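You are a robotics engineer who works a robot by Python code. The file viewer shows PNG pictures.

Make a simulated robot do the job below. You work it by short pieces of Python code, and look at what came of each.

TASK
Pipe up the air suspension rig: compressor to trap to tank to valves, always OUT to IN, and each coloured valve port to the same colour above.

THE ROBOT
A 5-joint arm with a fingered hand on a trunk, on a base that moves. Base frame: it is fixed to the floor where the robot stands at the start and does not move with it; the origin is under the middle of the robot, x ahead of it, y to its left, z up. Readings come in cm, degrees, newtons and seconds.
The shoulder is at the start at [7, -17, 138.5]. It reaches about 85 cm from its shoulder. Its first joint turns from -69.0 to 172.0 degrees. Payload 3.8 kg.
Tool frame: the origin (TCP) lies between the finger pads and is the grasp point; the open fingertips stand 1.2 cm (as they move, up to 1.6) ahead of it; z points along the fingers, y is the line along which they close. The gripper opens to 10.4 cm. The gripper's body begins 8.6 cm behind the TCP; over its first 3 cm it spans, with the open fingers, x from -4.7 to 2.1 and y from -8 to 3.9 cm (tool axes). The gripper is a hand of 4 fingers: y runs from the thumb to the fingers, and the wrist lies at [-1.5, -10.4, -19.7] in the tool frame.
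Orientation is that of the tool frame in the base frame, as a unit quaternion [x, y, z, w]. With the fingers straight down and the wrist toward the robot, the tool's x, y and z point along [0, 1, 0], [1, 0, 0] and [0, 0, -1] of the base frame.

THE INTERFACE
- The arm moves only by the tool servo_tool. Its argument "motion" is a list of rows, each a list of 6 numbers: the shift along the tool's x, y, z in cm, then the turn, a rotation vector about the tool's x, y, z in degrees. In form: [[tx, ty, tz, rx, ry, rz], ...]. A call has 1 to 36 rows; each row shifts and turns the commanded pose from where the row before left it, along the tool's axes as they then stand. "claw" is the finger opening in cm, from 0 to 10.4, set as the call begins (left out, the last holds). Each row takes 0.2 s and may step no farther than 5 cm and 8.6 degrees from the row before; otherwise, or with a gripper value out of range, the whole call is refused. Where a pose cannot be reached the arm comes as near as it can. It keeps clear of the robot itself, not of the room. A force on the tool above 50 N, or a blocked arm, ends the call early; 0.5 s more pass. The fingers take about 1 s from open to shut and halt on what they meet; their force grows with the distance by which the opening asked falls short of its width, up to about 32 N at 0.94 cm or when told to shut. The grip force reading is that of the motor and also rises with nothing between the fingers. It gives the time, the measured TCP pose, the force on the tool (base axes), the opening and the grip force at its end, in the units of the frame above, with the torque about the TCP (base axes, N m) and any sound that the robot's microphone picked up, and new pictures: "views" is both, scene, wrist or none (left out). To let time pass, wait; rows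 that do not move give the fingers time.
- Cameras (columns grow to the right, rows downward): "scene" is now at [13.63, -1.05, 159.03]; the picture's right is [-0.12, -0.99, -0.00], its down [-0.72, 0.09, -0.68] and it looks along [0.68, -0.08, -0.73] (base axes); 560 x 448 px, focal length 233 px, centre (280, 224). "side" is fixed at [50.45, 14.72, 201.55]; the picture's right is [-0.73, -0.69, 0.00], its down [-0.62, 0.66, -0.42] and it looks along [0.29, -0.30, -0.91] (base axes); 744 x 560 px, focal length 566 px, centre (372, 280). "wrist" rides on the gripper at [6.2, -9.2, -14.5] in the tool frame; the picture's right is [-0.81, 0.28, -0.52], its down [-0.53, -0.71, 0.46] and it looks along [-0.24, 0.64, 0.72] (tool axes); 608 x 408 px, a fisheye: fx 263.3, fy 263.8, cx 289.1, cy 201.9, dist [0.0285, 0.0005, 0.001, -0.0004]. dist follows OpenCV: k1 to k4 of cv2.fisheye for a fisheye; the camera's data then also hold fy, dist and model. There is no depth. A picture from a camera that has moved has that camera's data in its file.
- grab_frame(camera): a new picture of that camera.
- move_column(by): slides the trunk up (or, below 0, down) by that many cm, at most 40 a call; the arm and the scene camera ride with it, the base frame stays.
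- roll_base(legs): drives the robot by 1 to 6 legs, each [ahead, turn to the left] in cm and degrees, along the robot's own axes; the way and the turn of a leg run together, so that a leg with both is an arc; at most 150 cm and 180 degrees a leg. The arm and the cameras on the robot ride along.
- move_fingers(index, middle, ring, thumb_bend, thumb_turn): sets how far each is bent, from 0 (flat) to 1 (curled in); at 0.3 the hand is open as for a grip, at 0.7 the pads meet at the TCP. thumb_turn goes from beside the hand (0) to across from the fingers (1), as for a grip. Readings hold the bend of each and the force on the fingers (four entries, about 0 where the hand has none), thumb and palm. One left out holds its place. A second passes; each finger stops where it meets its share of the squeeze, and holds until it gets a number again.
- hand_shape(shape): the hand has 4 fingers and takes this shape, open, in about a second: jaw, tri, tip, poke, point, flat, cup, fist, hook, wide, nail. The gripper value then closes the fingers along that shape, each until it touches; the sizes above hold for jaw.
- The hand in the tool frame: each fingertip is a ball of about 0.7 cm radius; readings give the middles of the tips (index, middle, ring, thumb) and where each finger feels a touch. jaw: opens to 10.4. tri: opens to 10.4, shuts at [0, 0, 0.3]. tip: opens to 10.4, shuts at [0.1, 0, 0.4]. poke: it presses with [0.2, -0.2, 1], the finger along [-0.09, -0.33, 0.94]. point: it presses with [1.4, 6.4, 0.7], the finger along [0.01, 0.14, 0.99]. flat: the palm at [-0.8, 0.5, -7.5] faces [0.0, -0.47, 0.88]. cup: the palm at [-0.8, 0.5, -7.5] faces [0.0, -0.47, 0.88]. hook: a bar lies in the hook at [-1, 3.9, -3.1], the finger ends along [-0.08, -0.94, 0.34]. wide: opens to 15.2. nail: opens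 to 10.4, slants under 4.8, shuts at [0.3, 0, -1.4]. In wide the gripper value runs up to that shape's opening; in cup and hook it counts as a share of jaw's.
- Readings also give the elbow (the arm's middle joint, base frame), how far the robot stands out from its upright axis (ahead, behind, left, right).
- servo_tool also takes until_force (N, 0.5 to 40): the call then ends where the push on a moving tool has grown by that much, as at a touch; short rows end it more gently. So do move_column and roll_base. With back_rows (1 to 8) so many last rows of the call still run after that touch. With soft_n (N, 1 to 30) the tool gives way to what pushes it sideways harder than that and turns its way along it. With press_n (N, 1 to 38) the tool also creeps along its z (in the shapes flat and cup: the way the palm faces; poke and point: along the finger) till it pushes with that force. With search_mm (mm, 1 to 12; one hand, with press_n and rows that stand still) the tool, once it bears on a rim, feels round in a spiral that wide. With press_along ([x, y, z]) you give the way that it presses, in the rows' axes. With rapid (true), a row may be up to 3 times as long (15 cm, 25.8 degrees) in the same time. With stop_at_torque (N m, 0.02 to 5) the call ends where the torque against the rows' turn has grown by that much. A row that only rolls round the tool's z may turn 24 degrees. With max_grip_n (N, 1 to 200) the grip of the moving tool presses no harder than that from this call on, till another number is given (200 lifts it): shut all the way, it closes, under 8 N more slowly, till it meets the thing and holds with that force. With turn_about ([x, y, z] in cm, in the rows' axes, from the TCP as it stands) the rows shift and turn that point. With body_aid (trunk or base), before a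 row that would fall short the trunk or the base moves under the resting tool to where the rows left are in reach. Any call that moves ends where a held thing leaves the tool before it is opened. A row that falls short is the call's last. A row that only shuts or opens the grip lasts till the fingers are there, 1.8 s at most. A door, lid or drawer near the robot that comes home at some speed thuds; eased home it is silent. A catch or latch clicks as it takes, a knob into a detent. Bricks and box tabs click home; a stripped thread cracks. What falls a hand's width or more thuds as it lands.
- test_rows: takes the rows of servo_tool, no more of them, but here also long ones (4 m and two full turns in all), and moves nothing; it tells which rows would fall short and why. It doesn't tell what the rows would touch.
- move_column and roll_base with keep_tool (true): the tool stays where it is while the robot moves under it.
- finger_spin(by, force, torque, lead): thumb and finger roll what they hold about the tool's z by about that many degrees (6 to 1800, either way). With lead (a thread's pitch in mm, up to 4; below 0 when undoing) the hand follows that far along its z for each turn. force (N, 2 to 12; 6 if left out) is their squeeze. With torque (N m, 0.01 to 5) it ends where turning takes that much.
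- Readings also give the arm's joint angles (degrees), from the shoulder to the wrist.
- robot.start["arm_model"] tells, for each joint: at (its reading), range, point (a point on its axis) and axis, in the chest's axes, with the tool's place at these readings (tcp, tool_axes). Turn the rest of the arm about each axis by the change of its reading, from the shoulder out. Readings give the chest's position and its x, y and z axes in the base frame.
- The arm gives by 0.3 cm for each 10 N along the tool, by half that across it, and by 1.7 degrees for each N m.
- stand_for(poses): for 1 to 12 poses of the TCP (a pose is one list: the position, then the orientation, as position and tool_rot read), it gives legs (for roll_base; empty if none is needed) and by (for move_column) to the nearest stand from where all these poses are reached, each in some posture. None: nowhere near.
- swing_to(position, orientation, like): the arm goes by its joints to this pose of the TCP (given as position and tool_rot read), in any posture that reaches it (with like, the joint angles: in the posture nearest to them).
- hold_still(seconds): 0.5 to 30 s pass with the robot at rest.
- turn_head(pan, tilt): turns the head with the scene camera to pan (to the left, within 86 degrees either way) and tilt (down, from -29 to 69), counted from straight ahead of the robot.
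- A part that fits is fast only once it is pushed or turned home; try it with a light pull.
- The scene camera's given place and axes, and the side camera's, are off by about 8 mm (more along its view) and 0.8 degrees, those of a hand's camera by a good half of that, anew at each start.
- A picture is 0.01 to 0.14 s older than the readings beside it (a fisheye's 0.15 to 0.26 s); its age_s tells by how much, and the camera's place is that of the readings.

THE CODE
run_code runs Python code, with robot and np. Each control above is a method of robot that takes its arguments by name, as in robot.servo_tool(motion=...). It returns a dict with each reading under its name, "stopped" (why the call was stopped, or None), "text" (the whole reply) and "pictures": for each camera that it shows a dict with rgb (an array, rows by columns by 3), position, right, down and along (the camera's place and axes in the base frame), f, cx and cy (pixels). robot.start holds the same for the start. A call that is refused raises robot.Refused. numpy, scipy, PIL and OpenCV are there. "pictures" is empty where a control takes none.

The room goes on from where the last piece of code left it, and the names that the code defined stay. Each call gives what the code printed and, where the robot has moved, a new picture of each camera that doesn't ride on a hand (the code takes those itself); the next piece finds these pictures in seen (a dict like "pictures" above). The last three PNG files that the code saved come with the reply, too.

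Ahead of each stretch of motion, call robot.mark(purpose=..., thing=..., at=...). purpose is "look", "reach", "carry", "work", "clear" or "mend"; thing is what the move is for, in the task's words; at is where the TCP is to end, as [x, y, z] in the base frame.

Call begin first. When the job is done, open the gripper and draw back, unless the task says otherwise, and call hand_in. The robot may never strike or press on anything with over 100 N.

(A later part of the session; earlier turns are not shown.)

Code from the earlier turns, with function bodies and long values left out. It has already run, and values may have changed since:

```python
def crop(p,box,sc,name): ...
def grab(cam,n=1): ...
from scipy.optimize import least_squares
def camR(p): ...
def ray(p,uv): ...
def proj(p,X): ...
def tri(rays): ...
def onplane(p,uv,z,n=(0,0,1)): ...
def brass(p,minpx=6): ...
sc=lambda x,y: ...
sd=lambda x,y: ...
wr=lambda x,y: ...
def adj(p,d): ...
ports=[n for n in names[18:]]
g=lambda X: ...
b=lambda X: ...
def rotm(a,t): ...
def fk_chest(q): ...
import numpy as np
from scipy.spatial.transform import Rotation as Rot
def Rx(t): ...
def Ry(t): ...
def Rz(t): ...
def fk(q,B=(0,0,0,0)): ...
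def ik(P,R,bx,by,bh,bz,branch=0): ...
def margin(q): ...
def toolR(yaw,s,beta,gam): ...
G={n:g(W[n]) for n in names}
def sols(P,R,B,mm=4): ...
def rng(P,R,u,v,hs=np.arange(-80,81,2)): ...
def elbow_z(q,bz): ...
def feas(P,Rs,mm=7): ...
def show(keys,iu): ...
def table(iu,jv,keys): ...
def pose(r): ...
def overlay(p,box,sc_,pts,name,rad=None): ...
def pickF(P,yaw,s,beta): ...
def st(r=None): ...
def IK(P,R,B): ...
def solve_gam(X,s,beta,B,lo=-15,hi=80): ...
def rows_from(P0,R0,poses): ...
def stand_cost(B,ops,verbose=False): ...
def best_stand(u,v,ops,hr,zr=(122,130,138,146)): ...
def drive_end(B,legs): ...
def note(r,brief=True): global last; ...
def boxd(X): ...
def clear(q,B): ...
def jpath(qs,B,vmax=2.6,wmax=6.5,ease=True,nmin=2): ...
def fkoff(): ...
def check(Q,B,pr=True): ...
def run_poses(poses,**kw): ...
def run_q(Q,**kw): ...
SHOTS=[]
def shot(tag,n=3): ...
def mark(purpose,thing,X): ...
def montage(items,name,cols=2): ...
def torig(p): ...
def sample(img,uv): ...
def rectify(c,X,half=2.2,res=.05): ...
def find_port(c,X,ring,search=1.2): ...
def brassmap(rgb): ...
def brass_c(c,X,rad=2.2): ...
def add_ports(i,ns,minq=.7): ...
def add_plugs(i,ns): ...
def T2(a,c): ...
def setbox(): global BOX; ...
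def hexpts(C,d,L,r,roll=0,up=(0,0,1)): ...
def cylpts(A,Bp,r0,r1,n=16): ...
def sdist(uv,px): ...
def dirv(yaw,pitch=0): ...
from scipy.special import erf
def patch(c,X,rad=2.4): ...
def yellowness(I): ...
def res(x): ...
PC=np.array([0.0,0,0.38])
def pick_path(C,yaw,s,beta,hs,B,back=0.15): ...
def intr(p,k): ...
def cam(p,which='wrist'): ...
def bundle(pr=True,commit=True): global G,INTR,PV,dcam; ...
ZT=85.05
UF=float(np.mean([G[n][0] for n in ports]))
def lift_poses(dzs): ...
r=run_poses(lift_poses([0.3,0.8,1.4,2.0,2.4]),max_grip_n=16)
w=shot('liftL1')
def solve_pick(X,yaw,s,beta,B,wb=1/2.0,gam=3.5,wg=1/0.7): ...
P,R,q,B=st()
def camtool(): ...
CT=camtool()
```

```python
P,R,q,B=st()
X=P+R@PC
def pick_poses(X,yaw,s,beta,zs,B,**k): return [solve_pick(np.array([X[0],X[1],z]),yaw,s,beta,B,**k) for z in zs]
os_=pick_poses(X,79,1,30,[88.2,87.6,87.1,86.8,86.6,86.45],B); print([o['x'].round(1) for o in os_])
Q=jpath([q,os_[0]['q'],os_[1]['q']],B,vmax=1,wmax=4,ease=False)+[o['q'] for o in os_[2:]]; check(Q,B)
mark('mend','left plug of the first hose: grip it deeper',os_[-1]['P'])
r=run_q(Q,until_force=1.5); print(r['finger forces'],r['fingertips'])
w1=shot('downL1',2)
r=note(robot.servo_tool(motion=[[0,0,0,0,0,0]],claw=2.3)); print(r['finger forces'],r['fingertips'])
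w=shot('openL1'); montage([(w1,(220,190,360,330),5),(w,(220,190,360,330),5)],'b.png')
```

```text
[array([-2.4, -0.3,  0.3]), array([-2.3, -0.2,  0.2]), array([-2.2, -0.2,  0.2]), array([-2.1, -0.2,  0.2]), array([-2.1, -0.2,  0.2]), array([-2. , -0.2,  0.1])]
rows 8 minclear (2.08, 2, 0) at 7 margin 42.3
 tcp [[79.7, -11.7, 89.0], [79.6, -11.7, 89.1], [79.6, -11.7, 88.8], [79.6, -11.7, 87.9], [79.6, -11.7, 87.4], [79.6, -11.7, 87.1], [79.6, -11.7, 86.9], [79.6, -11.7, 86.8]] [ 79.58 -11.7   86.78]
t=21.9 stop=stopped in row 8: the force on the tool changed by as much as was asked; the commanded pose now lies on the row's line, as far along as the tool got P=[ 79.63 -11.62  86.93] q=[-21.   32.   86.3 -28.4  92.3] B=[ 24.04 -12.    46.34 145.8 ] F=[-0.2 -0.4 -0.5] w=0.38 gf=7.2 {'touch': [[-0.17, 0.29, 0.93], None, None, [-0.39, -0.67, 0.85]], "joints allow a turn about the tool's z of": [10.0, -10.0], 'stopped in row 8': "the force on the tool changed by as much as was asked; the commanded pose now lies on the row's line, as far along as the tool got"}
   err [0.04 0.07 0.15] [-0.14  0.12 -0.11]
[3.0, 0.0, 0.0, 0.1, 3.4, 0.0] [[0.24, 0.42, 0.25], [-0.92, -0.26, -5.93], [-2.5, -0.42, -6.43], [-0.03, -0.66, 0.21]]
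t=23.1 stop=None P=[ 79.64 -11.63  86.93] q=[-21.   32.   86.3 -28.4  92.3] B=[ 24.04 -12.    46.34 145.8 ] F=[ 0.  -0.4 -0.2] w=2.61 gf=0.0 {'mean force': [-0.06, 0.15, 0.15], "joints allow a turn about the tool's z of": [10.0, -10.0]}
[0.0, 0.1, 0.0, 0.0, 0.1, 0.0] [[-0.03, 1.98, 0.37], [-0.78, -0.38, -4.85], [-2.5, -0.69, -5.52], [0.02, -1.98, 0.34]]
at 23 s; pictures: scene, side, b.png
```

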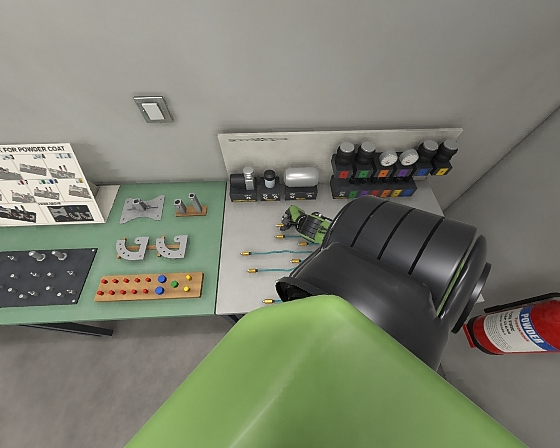

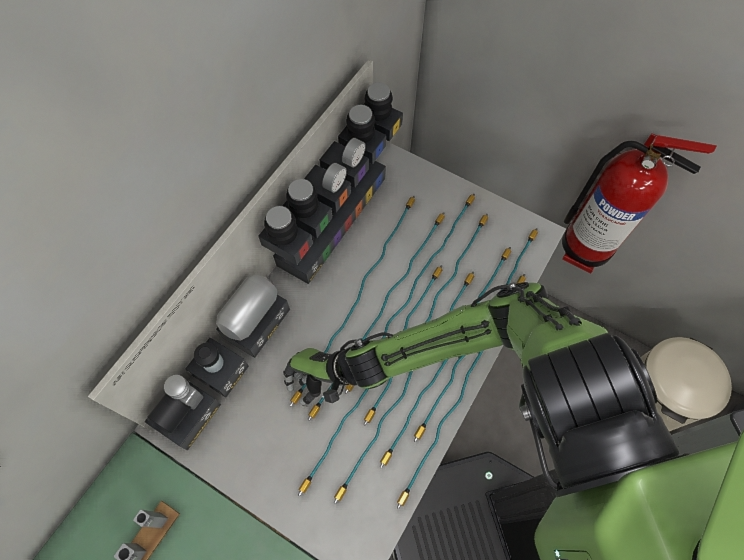

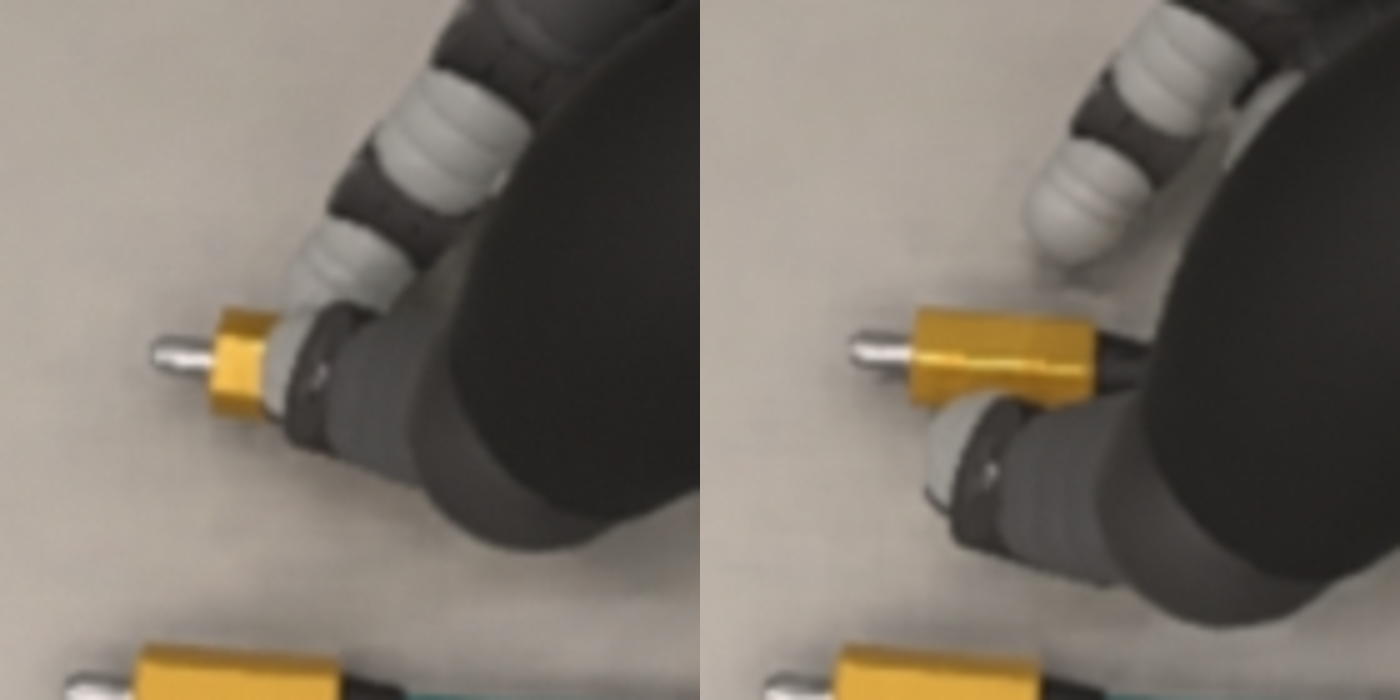

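```python
def fit_table_plug(c,C0,yaw0,mask=None):
    I,px,box=patch(c,C0,2.0); y=yellowness(I)
    wt=np.ones(y.shape) if mask is None else mask(px,I)
    def res(x):
        s=sdist(proj(c,hexpts(np.array([x[0],x[1],ZT+.6]),dirv(x[2]),2.28,.67)),px); return ((.5-.5*erf(s/(1.78*1.414))-y)*wt).ravel()
    so=least_squares(res,[C0[0],C0[1],yaw0],loss='soft_l1',f_scale=.2,x_scale=[.1,.1,3]); return np.array([so.x[0],so.x[1],ZT+.6]),so.x[2]
c=cam(SHOTS[-1])
a=onplane(c,(220+150/5,190+348/5),ZT+.6); e=onplane(c,(220+398/5,190+362/5),ZT+.6); f_=onplane(c,(220+213/5,190+353/5),ZT+.6)
P,R,q,B=st(); print(a,f_,e,np.degrees(np.arctan2(*(a-e)[1::-1])),'pinch',P+R@PC)
def down(R): return [float(x) for x in R.T@[0,0,-1]]
r=note(robot.servo_tool(motion=[[0,0,0,0,0,0]]*7,press_n=4,press_along=down(R))); print(r['finger forces'],r['fingertips'])
P,R,q,B=st(); print([None if t is None else (P+R@t).round(2) for t in r.get('touch',[])],[(P+R@np.array(t))[2].round(2) for t in (r['fingertips'][0],r['fingertips'][3])])
w=shot('pressL1'); crop(w,(220,190,360,330),7,'b.png')
```

```text
[79.73 -8.91 85.65] [79.73 -9.77 85.65] [ 79.79 -12.28  85.65] 91.05741858819327 pinch [ 79.66 -11.44  86.6 ]
t=25.0 stop=None P=[ 79.66 -11.67  86.34] q=[-20.1  31.2  84.  -26.6  91.3] B=[ 23.92 -12.12  46.34 145.77] F=[-0.6 -0.6  4.4] w=2.33 gf=0.1 {'mean force': [-0.02, -0.4, 1.04], 'touch': [[-0.51, 1.75, 1.15], None, None, None], "joints allow a turn about the tool's z of": [10.0, -10.0]}
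[4.4, 0.0, 0.0, 0.0, 0.1, 0.1] [[0.01, 1.68, 0.43], [-0.83, -0.39, -4.76], [-2.5, -0.69, -5.52], [0.02, -1.98, 0.34]]
[array([ 81.32, -11.92,  84.99]), None, None, None] [np.float64(85.88), np.float64(86.17)]
at 25 s; pictures: scene, side, b.png
```

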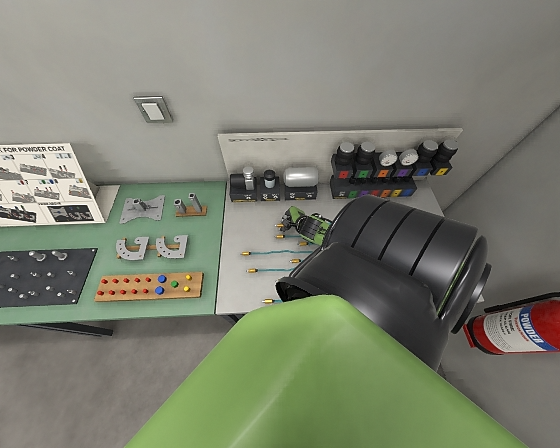

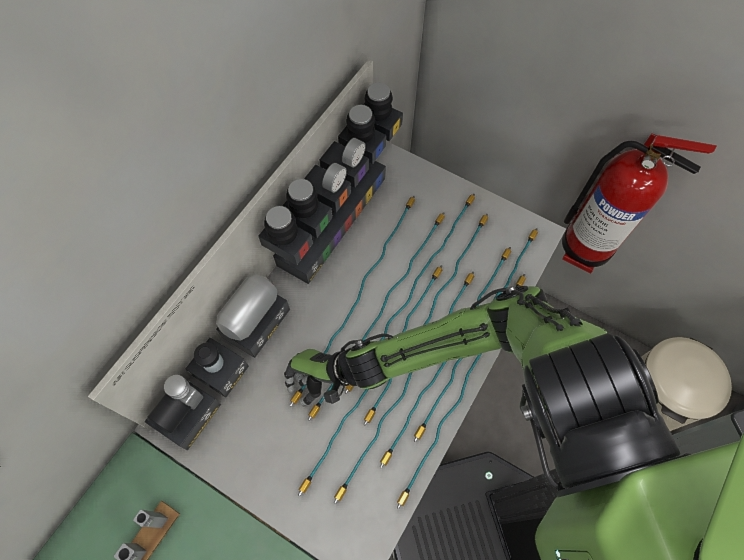

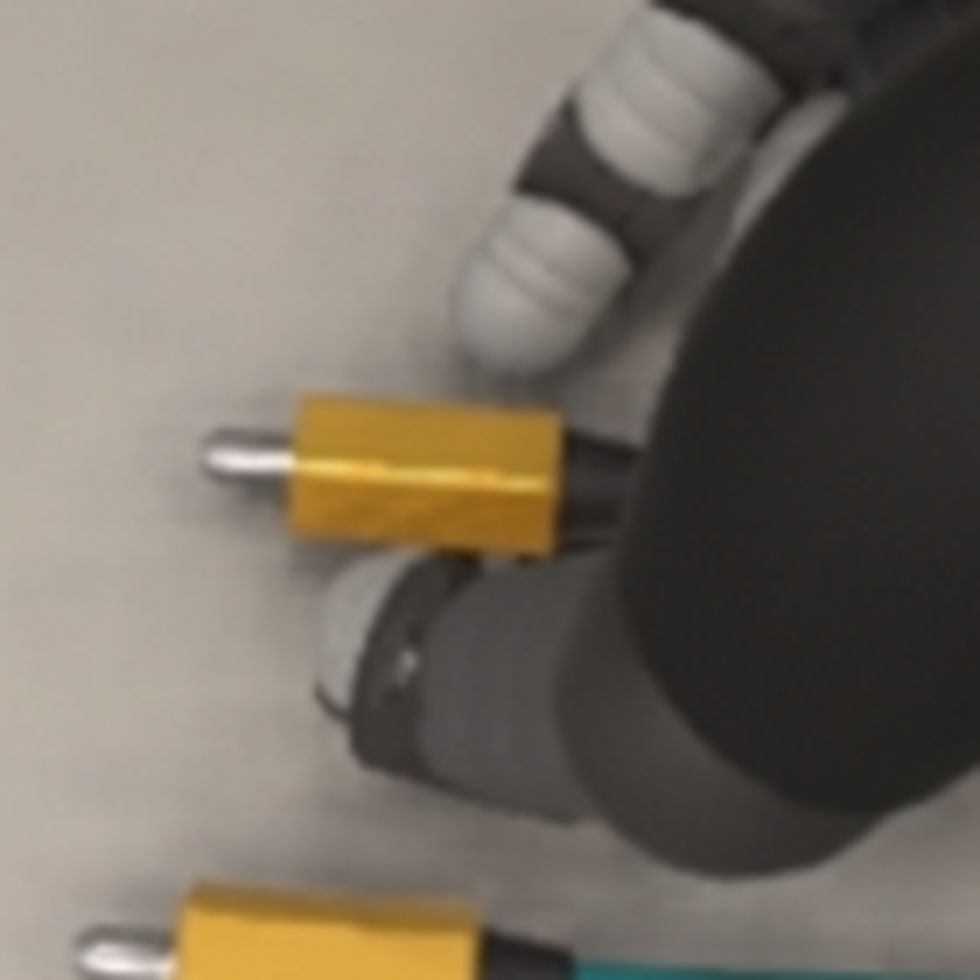

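```python
r=note(robot.servo_tool(motion=[[0,0,0,0,0,0]]*2,claw=0,max_grip_n=12,press_n=3,press_along=down(R))); print(r['finger forces'],r['fingertips'],r['bend'])
P,R,q,B=st(); print([None if t is None else (P+R@t).round(2) for t in r.get('touch',[])],[(P+R@np.array(t))[2].round(2) for t in (r['fingertips'][0],r['fingertips'][3])])
w=shot('grip2L1'); crop(w,(220,190,360,330),7,'b.png')
```

```text
t=26.5 stop=None P=[ 79.59 -11.62  86.3 ] q=[-20.3  31.2  84.3 -26.8  91.4] B=[ 23.89 -12.11  46.34 145.77] F=[ 0.5 -0.5  5.7] w=0.24 gf=5.0 {'mean force': [0.44, -0.48, 3.45], 'touch': [[-0.07, 0.45, 0.74], None, None, [0.03, -0.89, 0.62]], "joints allow a turn about the tool's z of": [10.0, -10.0]}
[7.5, 0.1, 0.0, 0.0, 6.7, 0.0] [[0.07, 0.86, 0.53], [-0.8, -0.45, -5.3], [-2.51, -0.54, -6.03], [0.08, -1.37, 0.28]] [0.66, 0.97, 0.98, 0.66, 1.0]
[array([ 80.06, -11.41,  85.6 ]), None, None, array([ 78.77, -11.08,  85.83])] [np.float64(85.83), np.float64(86.18)]
at 26 s; pictures: scene, side, b.png
```

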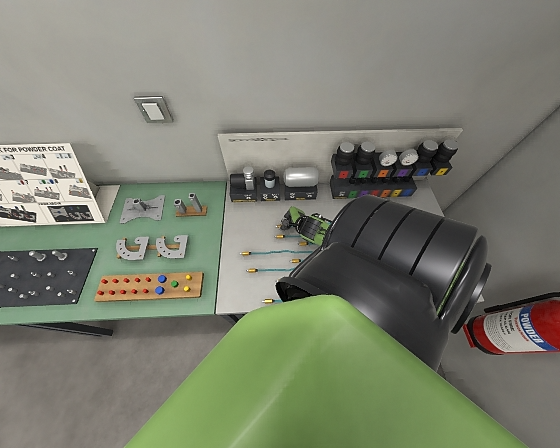

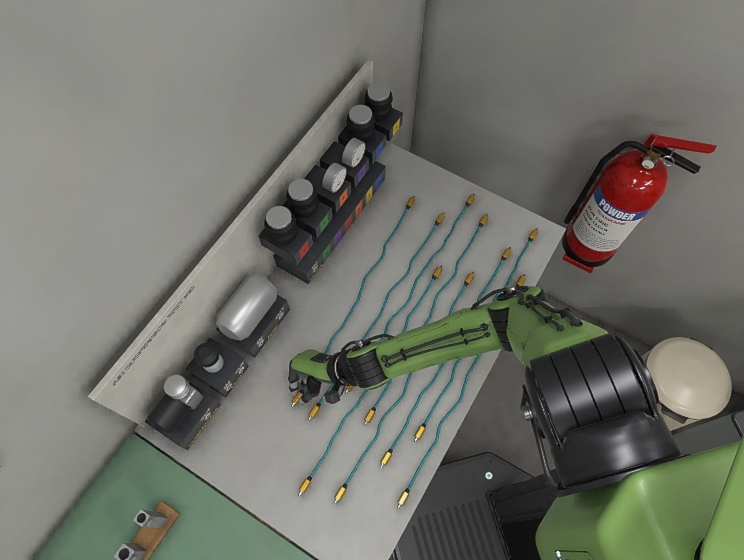

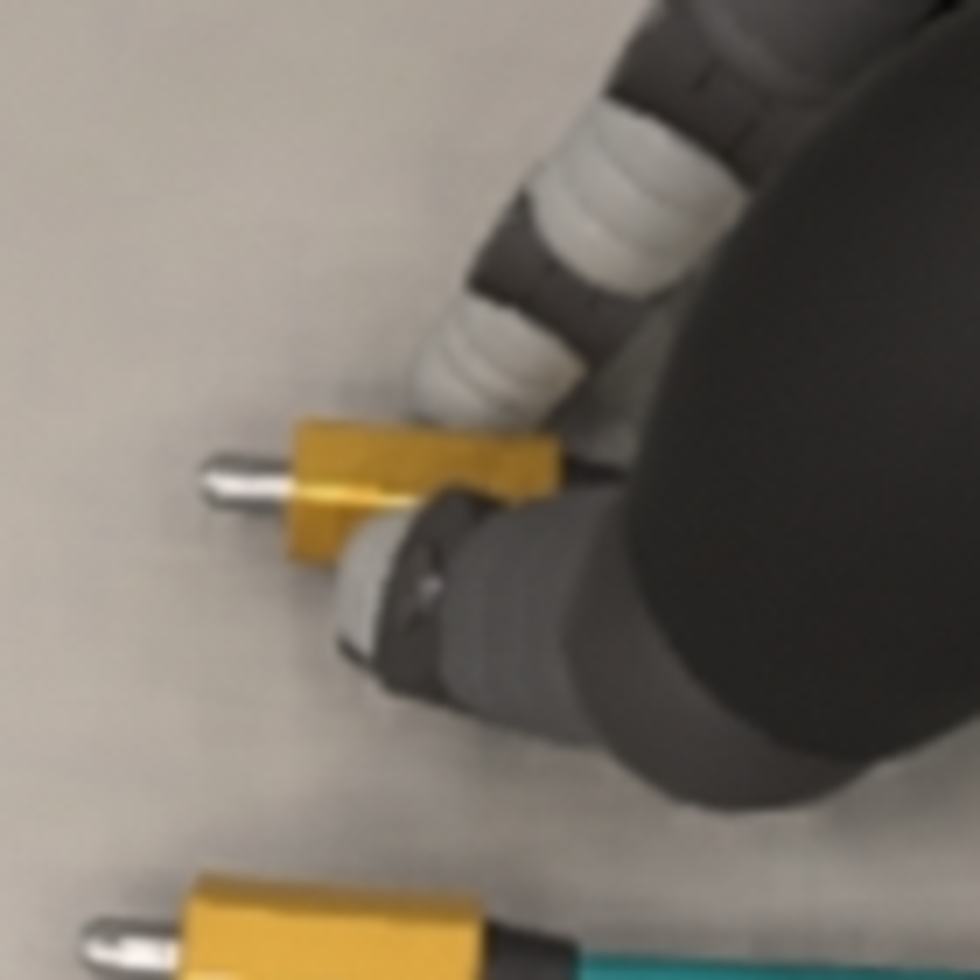

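```python
mark('carry','first hose to compressor OUT',G['cOUT']-[4,0,0])
r=run_poses(lift_poses([0.3,0.8,1.4,2.0,2.4]),claw=0,max_grip_n=20); print(r['finger forces'],r['fingertips'],r['bend'])
w=shot('lift2L1'); crop(w,(220,190,360,330),7,'b.png')
```

```text
t=27.9 stop=stopped in row 5: the held thing left the tool; the commanded pose is now the measured one P=[ 79.55 -11.55  87.57] q=[-21.7  32.6  88.1 -29.5  93. ] B=[ 24.02 -12.06  46.34 145.67] F=[ 0.7 -0.1 -1. ] w=0.0 gf=14.3 {"joints allow a turn about the tool's z of": [10.0, -20.0], 'stopped in row 5': 'the held thing left the tool; the commanded pose is now the measured one'}
   err [-0.03  0.07 -1.13] [0.1  0.19 0.13]
[0.1, 0.0, 0.0, 0.0, 0.0, 0.1] [[0.26, 0.39, 0.43], [-0.8, -0.48, -4.73], [-2.47, -0.71, -5.5], [-0.01, -0.81, 0.23]] [0.68, 0.93, 0.95, 0.7, 1.0]
at 28 s; pictures: scene, side, b.png
```

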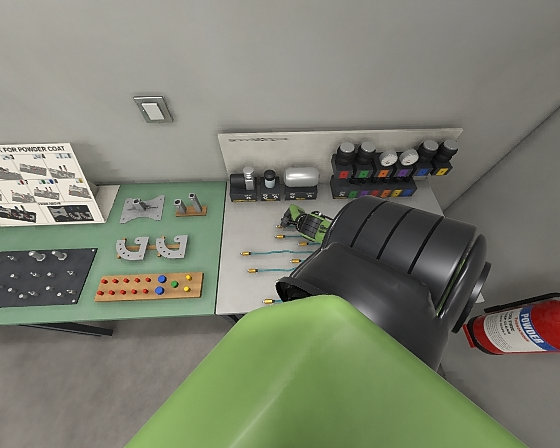

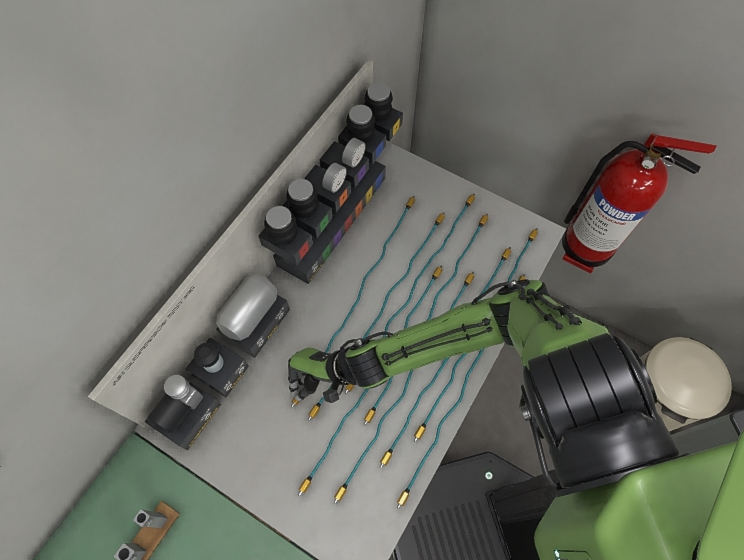

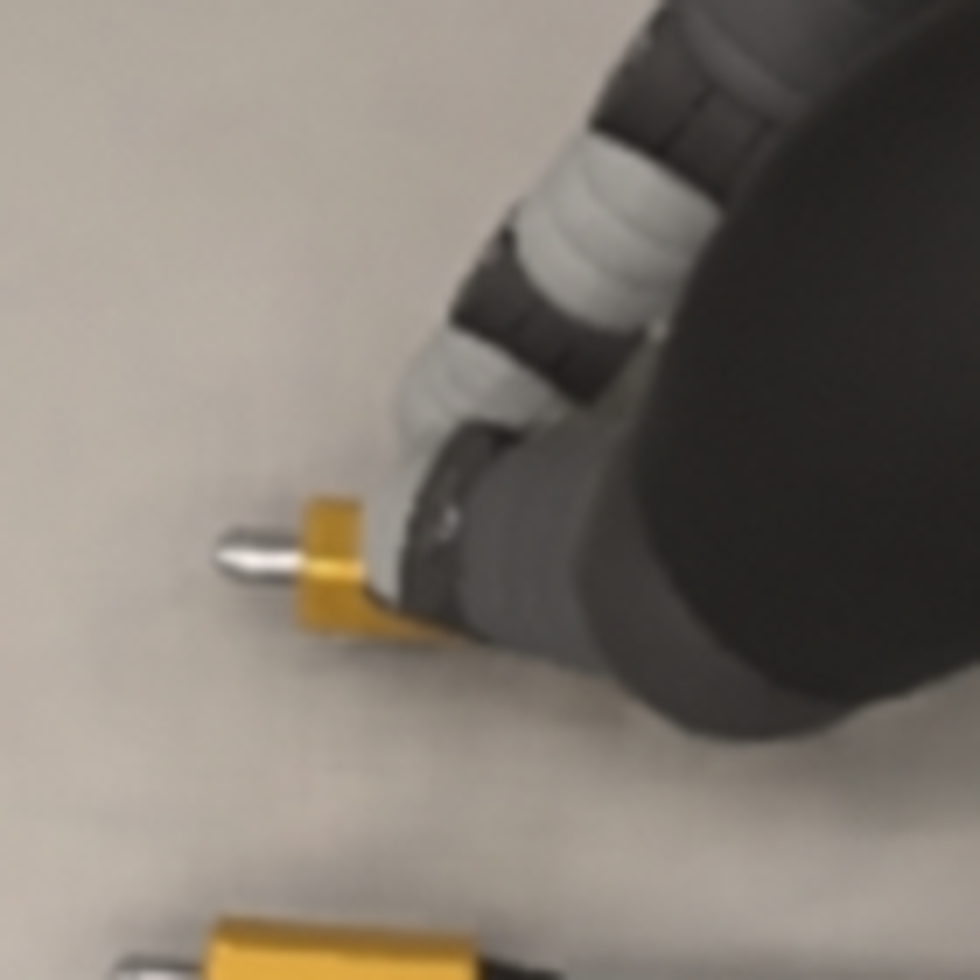

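```python
P,R,q,B=st()
mark('mend','left plug of the first hose: grip it with the nails',P+[0,0,2])
o=solve_pick(np.array([79.6,-11.3,89.6]),90,1,30,B,gam=0,wg=1/2); print(o['x'])
Q=jpath([q,o['q']],B,vmax=1,wmax=4); check(Q,B)
r=run_q(Q,claw=2.4)
r=note(robot.hand_shape(shape='nail')); print(r['fingertips'],r['bend'])
r=note(robot.servo_tool(motion=[[0,0,0,0,0,0]],claw=2.5)); print(r['fingertips'],r['bend'])
w=shot('nailL1'); crop(w,(220,170,380,330),7,'b.png'); sd_=grab('side',3); crop(sd_,(260,330,380,430),8,'a.png')
```

```text
[-3.27 -2.48  0.08]
rows 5 minclear (3.28, 2, 0) at 0 margin 41.1
 tcp [[79.6, -11.6, 87.9], [79.6, -11.6, 88.6], [79.6, -11.6, 89.2], [79.6, -11.5, 89.7], [79.6, -11.5, 89.9]] [ 79.58 -11.49  89.93]
t=29.4 stop=None P=[ 79.64 -11.55  90.09] q=[-25.   36.5  91.  -23.2  88.4] B=[ 24.   -12.08  46.34 145.67] F=[ 0.3 -0.1 -0.8] w=2.5 gf=0.0 {"joints allow a turn about the tool's z of": [10.0, -10.0]}
   err [ 0.07 -0.06  0.16] [-0.05  0.19 -0.33]
t=30.3 stop=None P=[ 79.66 -11.6   90.07] q=[-25.   36.5  91.  -23.2  88.5] B=[ 24.   -12.1   46.34 145.67] F=[ 0.5 -0.   0.1] w=9.21 gf=0.0 
[[-0.05, 5.92, 0.22], [-0.9, -0.36, -4.7], [-2.47, -0.71, -5.5], [0.05, -5.76, 0.19]] [0.31, 0.93, 0.95, 0.34, 0.98]
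t=32.4 stop=None P=[ 79.65 -11.6   90.07] q=[-25.   36.5  91.  -23.2  88.5] B=[ 24.01 -12.09  46.34 145.67] F=[ 0.1 -0.6  0.9] w=2.45 gf=0.1 {'mean force': [0.19, 0.02, -0.02], "joints allow a turn about the tool's z of": [10.0, -10.0]}
[[0.22, 1.83, -1.47], [-0.9, -0.36, -4.7], [-2.47, -0.71, -5.5], [0.14, -2.08, -1.52]] [0.72, 0.93, 0.95, 0.5, 1.0]
at 32 s; pictures: scene, side, b.png, a.png
```

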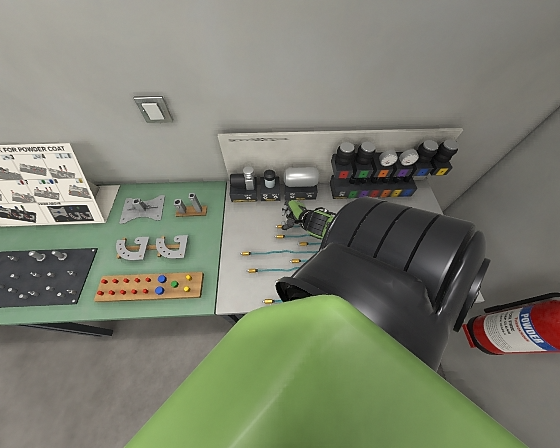

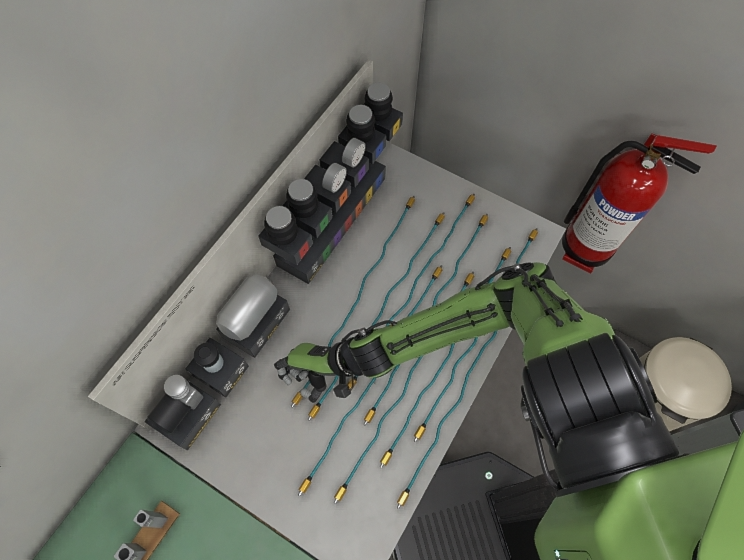

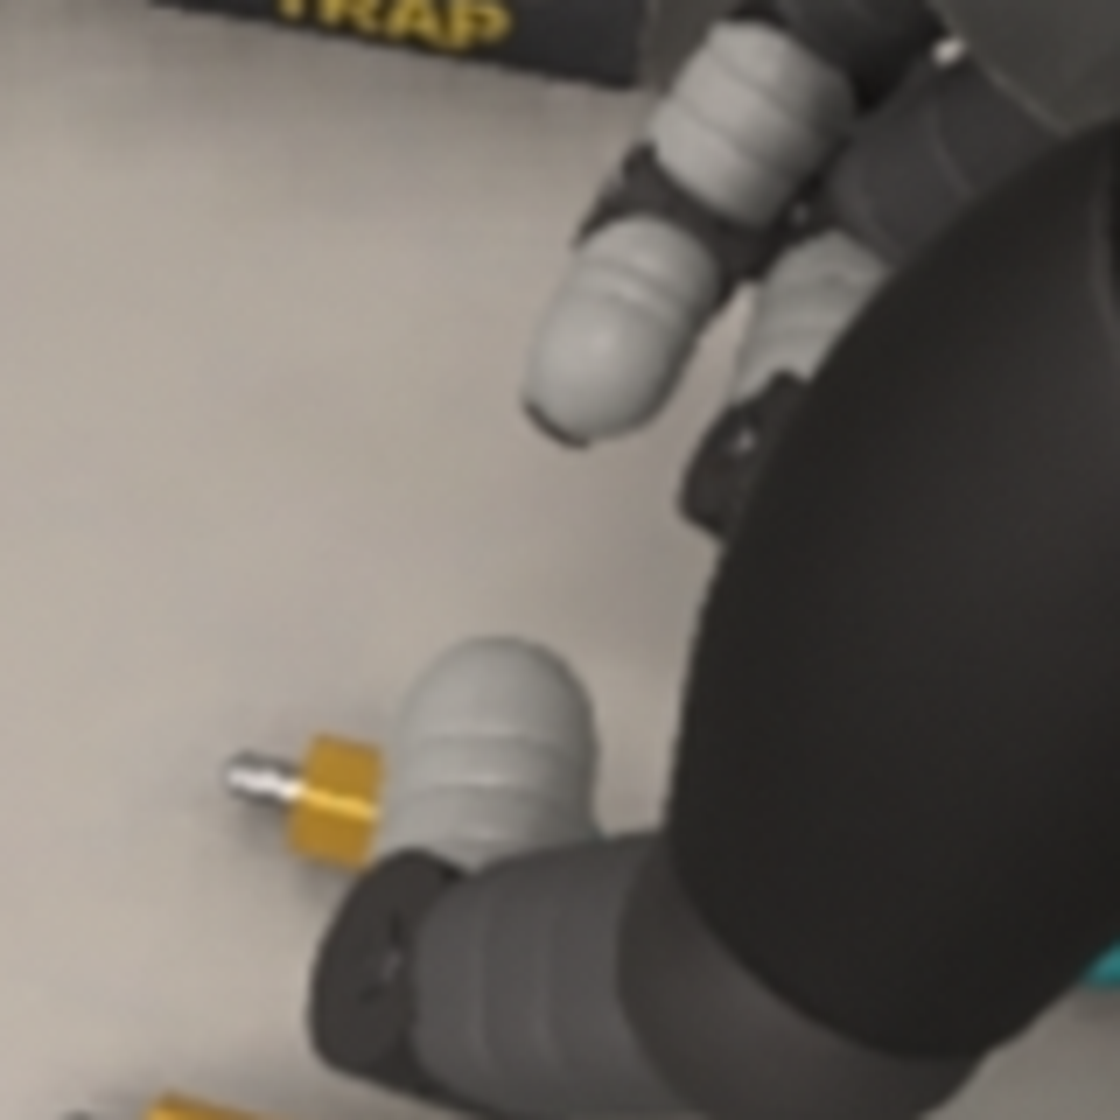

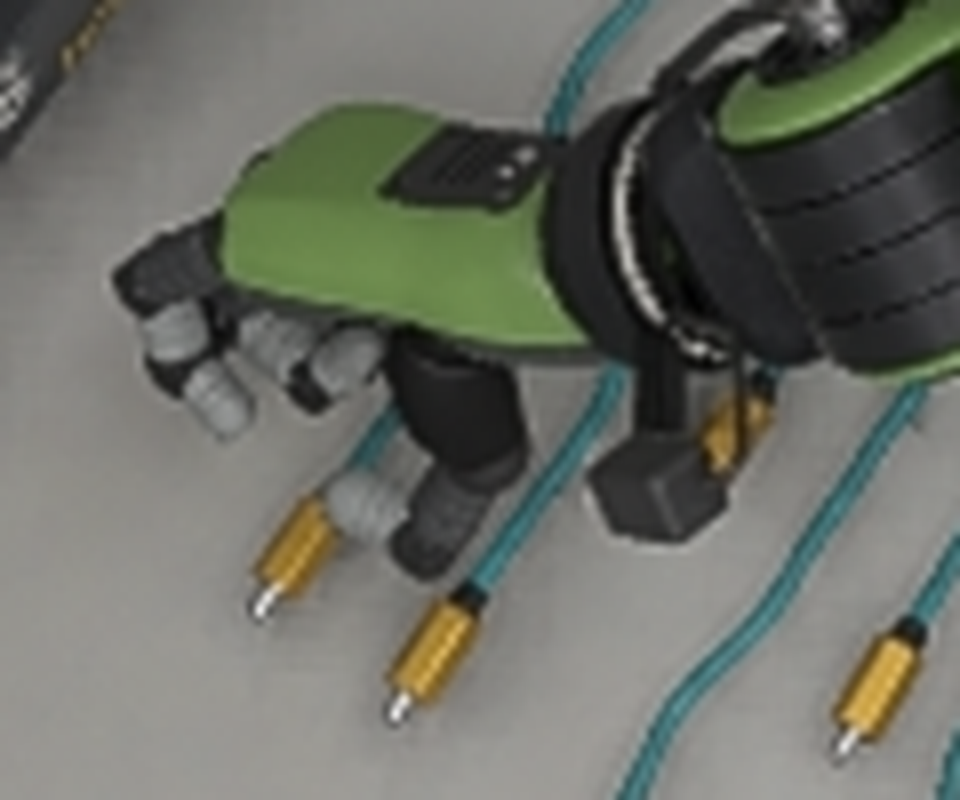

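```python
c=cam(SHOTS[-1]); cs=cam(sd_,'side'); P,R=SHOTS[-1]['tool']
wq=lambda x,y:(220+x/7,170+y/7); sq=lambda x,y:(260+x/8,330+y/8)
for nm,a,e in (('index ball',wq(600,362),sq(226,412)),('thumb ball',wq(497,735),sq(352,502)),('thumb IP',wq(410,965),sq(424,548)),('index DIP',wq(670,225),sq(178,370)),('index PIP',wq(800,30),sq(148,290)),('middle DIP',wq(770,470),sq(315,385)),('plug tip',wq(225,772),sq(253,618)),('plug front',wq(305,792),sq(275,582))):
    X,er=tri([ray(c,a),ray(cs,e)]); print(nm,R.T@(X-P),X,np.round(er,2))
print(R.T@(cs['position']-P))
for nm,t in (('index',[0.22,1.83,-1.47]),('thumb',[.14,-2.08,-1.52])): print(nm,(proj(c,P+R@t)-[220,170])*7,(proj(cs,P+R@t)-[260,330])*8)
```

```text
index ball [ 0.28  2.11 -1.11] [ 81.7  -12.04  91.26] [0.02 0.02]
thumb ball [ 0.18 -1.76 -1.13] [ 77.83 -11.89  91.07] [0.02 0.02]
thumb IP [ 0.58 -4.04 -1.83] [ 75.52 -11.76  91.78] [0. 0.]
index DIP [ 0.23  3.71 -1.39] [ 83.27 -12.33  91.54] [0.06 0.06]
index PIP [ 0.26  5.17 -3.15] [ 84.6  -13.26  93.14] [0.03 0.03]
middle DIP [-0.5   0.48 -3.06] [ 79.91 -13.59  92.48] [0. 0.]
plug tip [ 0.17 -0.5   5.19] [79.5  -8.84 85.64] [0. 0.]
plug front [-0.58 -0.48  4.52] [79.45 -9.82 85.86] [0.06 0.06]
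[ 67.88 -23.14 -90.68]
index [623.49 373.2 ] [239.56 409.34]
thumb [514.25 762.37] [367.36 498.18]
at 32 s; pictures: none, as the robot has not moved
```

```python
PC=np.array([0.2,0,-1.5])
HS=np.array([[1.2,2.6,-6.8,1.05],[0.5,4.6,-3.6,.95],[.25,3.0,-1.8,.8],[-.9,2.7,-6.8,1.05],[-.8,2.3,-3.1,.95],[-.7,.2,-3.3,.85],[-2.9,2.3,-7.2,1.05],[-2.7,2,-3.8,.95],[-2.5,0,-3.9,.85],
 [0.15,-3.8,-2.2,.95],[.3,-3.6,-5.3,1.3],[.3,-2.6,-9,2.3],[-2.5,-.5,-9.5,2.3],[0,0,-9.5,2.3],[-1.5,-3.5,-12,3.3],[-1.5,-6.5,-15,3.8],[-1.5,-10.45,-19.73,5.6],[6.3,-9.8,-15.3,2.2],[3.5,-8.7,-15.6,1.3]])
P,R,q,B=st()
way=[(79.75,-11.2,ZT+3.4),(79.8,-11.2,ZT+2.1),(79.9,-11.2,ZT+1.55),(80.3,-11.2,ZT+1.35),(80.65,-11.2,ZT+1.1),(80.9,-11.2,ZT+.95)]
os_=[solve_pick(np.array(x),86,1,24,B,gam=2) for x in way]; print([o['x'].round(1) for o in os_])
Q=jpath([q,os_[0]['q'],os_[1]['q']],B,vmax=1,wmax=4,ease=False)+[o['q'] for o in os_[2:]]; check(Q,B)
mark('mend','left plug of the first hose: grip it with the nails',os_[-1]['P'])
r=run_q(Q,until_force=3); print(r['finger forces'],r['fingertips'])
P,R,q,B=st()
def tw(r):
    P,R,q,B=st(r); print('   touch w',[None if t is None else (P+R@t).round(2) for t in r.get('touch',[])],'balls',[(P+R@np.array(t)).round(2) for t in (r['fingertips'][0],r['fingertips'][3])],'ff',r['finger forces'])
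tw(r)
w=shot('nailDown'); crop(w,(220,170,380,330),6,'b.png')
```

```text
[array([-5.8, -0.6, -0.3]), array([-5.4, -0.5, -0.4]), array([-5.3, -0.5, -0.4]), array([-5.7, -0.6, -0.5]), array([-6. , -0.6, -0.5]), array([-6.2, -0.6, -0.6])]
rows 9 minclear (0.37, 2, 0) at 8 margin 43.1
 tcp [[79.8, -11.4, 89.1], [79.8, -11.1, 88.3], [79.8, -10.9, 87.5], [79.8, -10.8, 86.6], [79.8, -10.8, 85.7], [79.9, -10.8, 85.1], [80.3, -10.8, 84.9], [80.7, -10.8, 84.7], [80.9, -10.8, 84.5]] [ 80.94 -10.79  84.54]
t=35.4 stop=None P=[ 80.91 -10.69  84.59] q=[-14.7  28.5  79.5 -30.2  80.7] B=[ 24.01 -12.09  46.34 145.67] F=[ 0.3 -1.  -0.7] w=2.6 gf=0.0 {"joints allow a turn about the tool's z of": [40.0, 0.0]}
   err [-0.02  0.1   0.05] [ 0.07 -0.11  0.17]
[0.0, 0.1, 0.0, 0.0, 0.1, 0.0] [[0.3, 1.93, -1.41], [-0.9, -0.36, -4.7], [-2.47, -0.71, -5.5], [0.11, -2.13, -1.45]]
   touch w [] balls [array([ 82.8 , -11.31,  85.96]), array([ 78.76, -10.79,  86.01])] ff [0.0, 0.1, 0.0, 0.0, 0.1, 0.0]
at 35 s; pictures: scene, side, b.png
```

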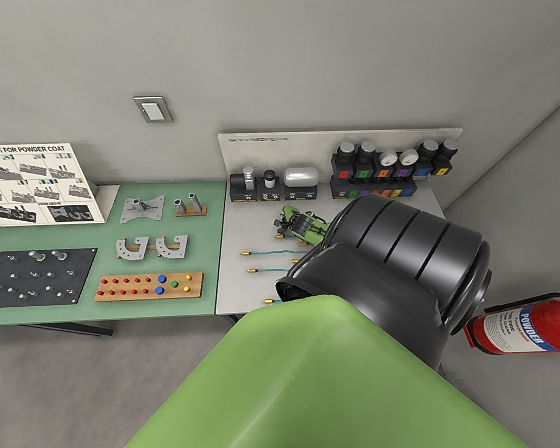

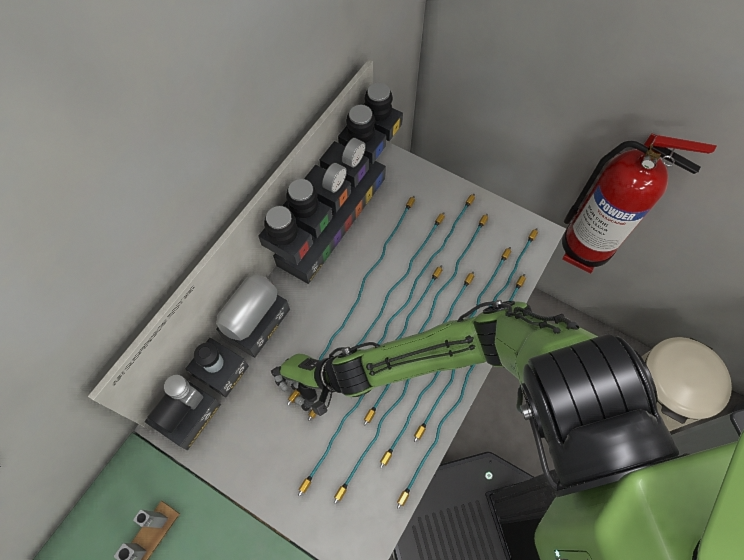

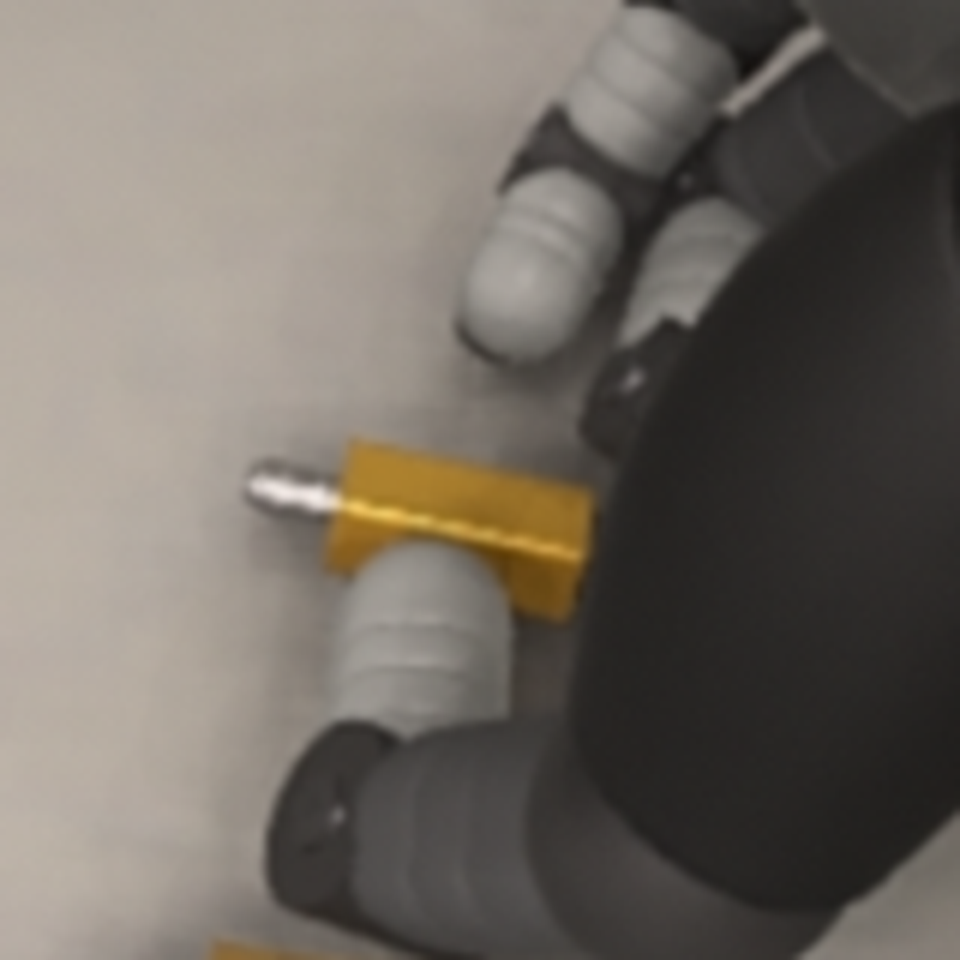

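```python
r=note(robot.servo_tool(motion=[[0,0,0,0,0,0]]*5,press_n=3,press_along=down(R))); tw(r)
w1=shot('nailPress',2)
r=note(robot.servo_tool(motion=[[0,0,0,0,0,0]]*3,claw=0,max_grip_n=6,press_n=3,press_along=down(R))); tw(r); print(r['fingertips'],r['bend'])
w=shot('nailShut'); montage([(w1,(240,190,360,320),6),(w,(240,190,360,320),6)],'b.png')
```

```text
t=36.9 stop=None P=[ 80.91 -10.57  84.46] q=[-14.2  28.3  78.5 -29.4  80.4] B=[ 23.93 -12.14  46.34 145.75] F=[ 0.6 -0.6  4. ] w=2.59 gf=0.1 {'mean force': [0.04, -0.13, 1.37], 'touch': [[-0.28, 2.18, -0.91], None, None, None], "joints allow a turn about the tool's z of": [0.0, 0.0]}
   touch w [array([ 82.96, -11.56,  85.14]), None, None, None] balls [array([ 82.71, -11.37,  85.84]), array([ 78.75, -10.67,  85.87])] ff [3.5, 0.1, 0.0, 0.0, 0.1, 0.0]
t=38.4 stop=None P=[ 80.96 -10.64  84.48] q=[-14.3  28.3  78.6 -29.5  80.4] B=[ 23.9  -12.14  46.34 145.75] F=[-0.7  0.   4. ] w=0.98 gf=5.2 {'mean force': [0.24, -0.21, 2.5], 'touch': [[0.1, 0.86, -1.11], None, None, [0.12, -1.02, -1.32]], "joints allow a turn about the tool's z of": [0.0, 0.0]}
   touch w [array([ 81.76, -11.14,  85.52]), None, None, array([ 79.91, -10.87,  85.76])] balls [array([ 81.98, -11.08,  85.8 ]), array([ 79.56, -10.7 ,  86.01])] ff [6.1, 0.0, 0.1, 0.0, 4.2, 0.0]
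[[0.3, 1.06, -1.33], [-0.83, -0.41, -5.28], [-2.56, -0.69, -5.96], [0.32, -1.4, -1.5]] [0.74, 0.96, 0.98, 0.5, 1.0]
at 38 s; pictures: scene, side, b.png
```

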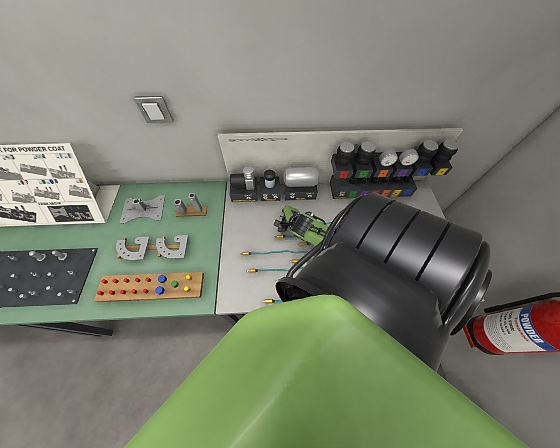

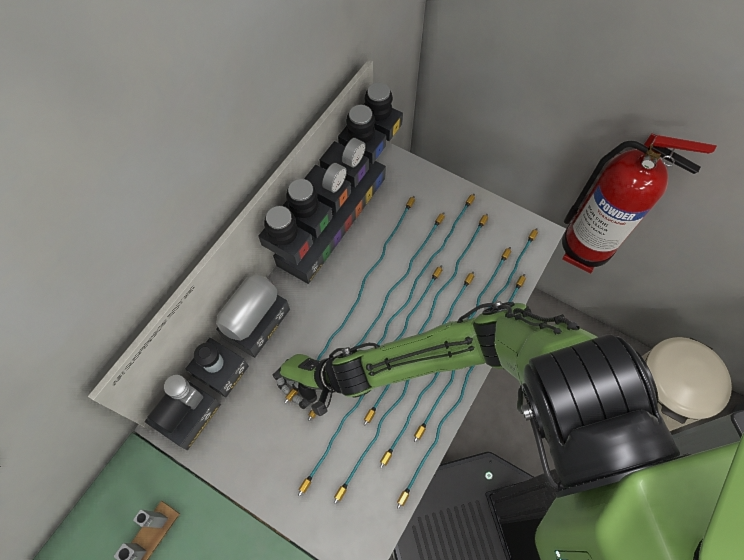

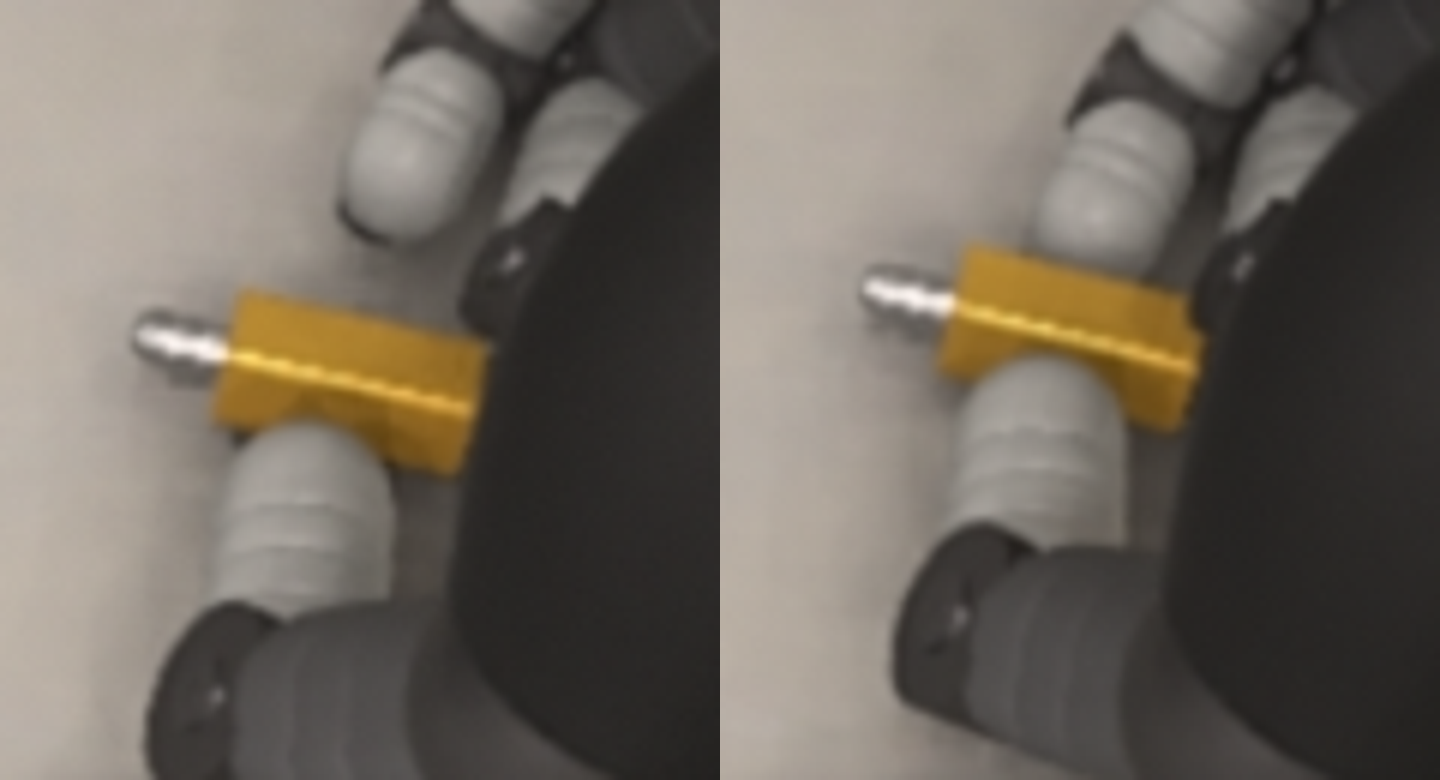

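```python
mark('carry','first hose to compressor OUT',G['cOUT']-[4,0,0])
r=run_poses(lift_poses([0.3,0.9,1.5,1.9])); tw(r); print(r['fingertips'],r['bend'])
w1=shot('nailLift',2)
if r['stopped'] is None:
    r=note(robot.servo_tool(motion=[[0,0,0,0,0,0]]*3,claw=0,max_grip_n=12)); tw(r); print(r['fingertips'],r['bend'])
w=shot('nailLift2'); montage([(w1,(240,190,360,320),6),(w,(240,190,360,320),6)],'b.png')
```

```text
t=39.6 stop=None P=[ 81.06 -10.74  86.08] q=[-16.   29.9  83.6 -33.5  81.9] B=[ 23.98 -12.14  46.34 145.74] F=[-1.   0.2 -0.1] w=0.88 gf=3.0 {'touch': [[0.06, 0.55, -0.95], None, None, [0.49, -0.99, -0.95]], "joints allow a turn about the tool's z of": [30.0, 0.0]}
   err [ 0.09 -0.1  -0.3 ] [-0.6   0.3  -0.02]
   touch w [array([ 81.56, -11.15,  86.97]), None, None, array([ 80.12, -10.49,  87.16])] balls [array([ 82.14, -11.18,  87.48]), array([ 79.66, -10.78,  87.61])] ff [2.7, 0.0, 0.0, 0.0, 2.2, 0.1]
[[0.33, 1.12, -1.4], [-0.78, -0.27, -5.44], [-2.5, -0.63, -6.07], [0.32, -1.4, -1.5]] [0.74, 0.98, 0.99, 0.5, 1.0]
t=40.3 stop=None P=[ 81.07 -10.74  86.06] q=[-16.   29.9  83.6 -33.5  81.8] B=[ 23.99 -12.13  46.34 145.74] F=[-1.6  0.1  0. ] w=0.79 gf=4.9 {'mean force': [-0.3, -0.12, -0.41], 'touch': [[0.11, 0.47, -0.93], None, None, [0.5, -0.85, -0.83]], "joints allow a turn about the tool's z of": [30.0, 0.0]}
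   touch w [array([ 81.5 , -11.09,  86.95]), None, None, array([ 80.27, -10.46,  87.03])] balls [array([ 82.09, -11.06,  87.39]), array([ 79.66, -10.78,  87.59])] ff [5.1, 0.1, 0.0, 0.0, 4.6, 0.0]
[[0.4, 1.04, -1.29], [-0.79, -0.27, -5.61], [-2.44, -0.5, -6.34], [0.32, -1.4, -1.5]] [0.74, 0.99, 1.0, 0.5, 1.0]
at 40 s; pictures: scene, side, b.png
```

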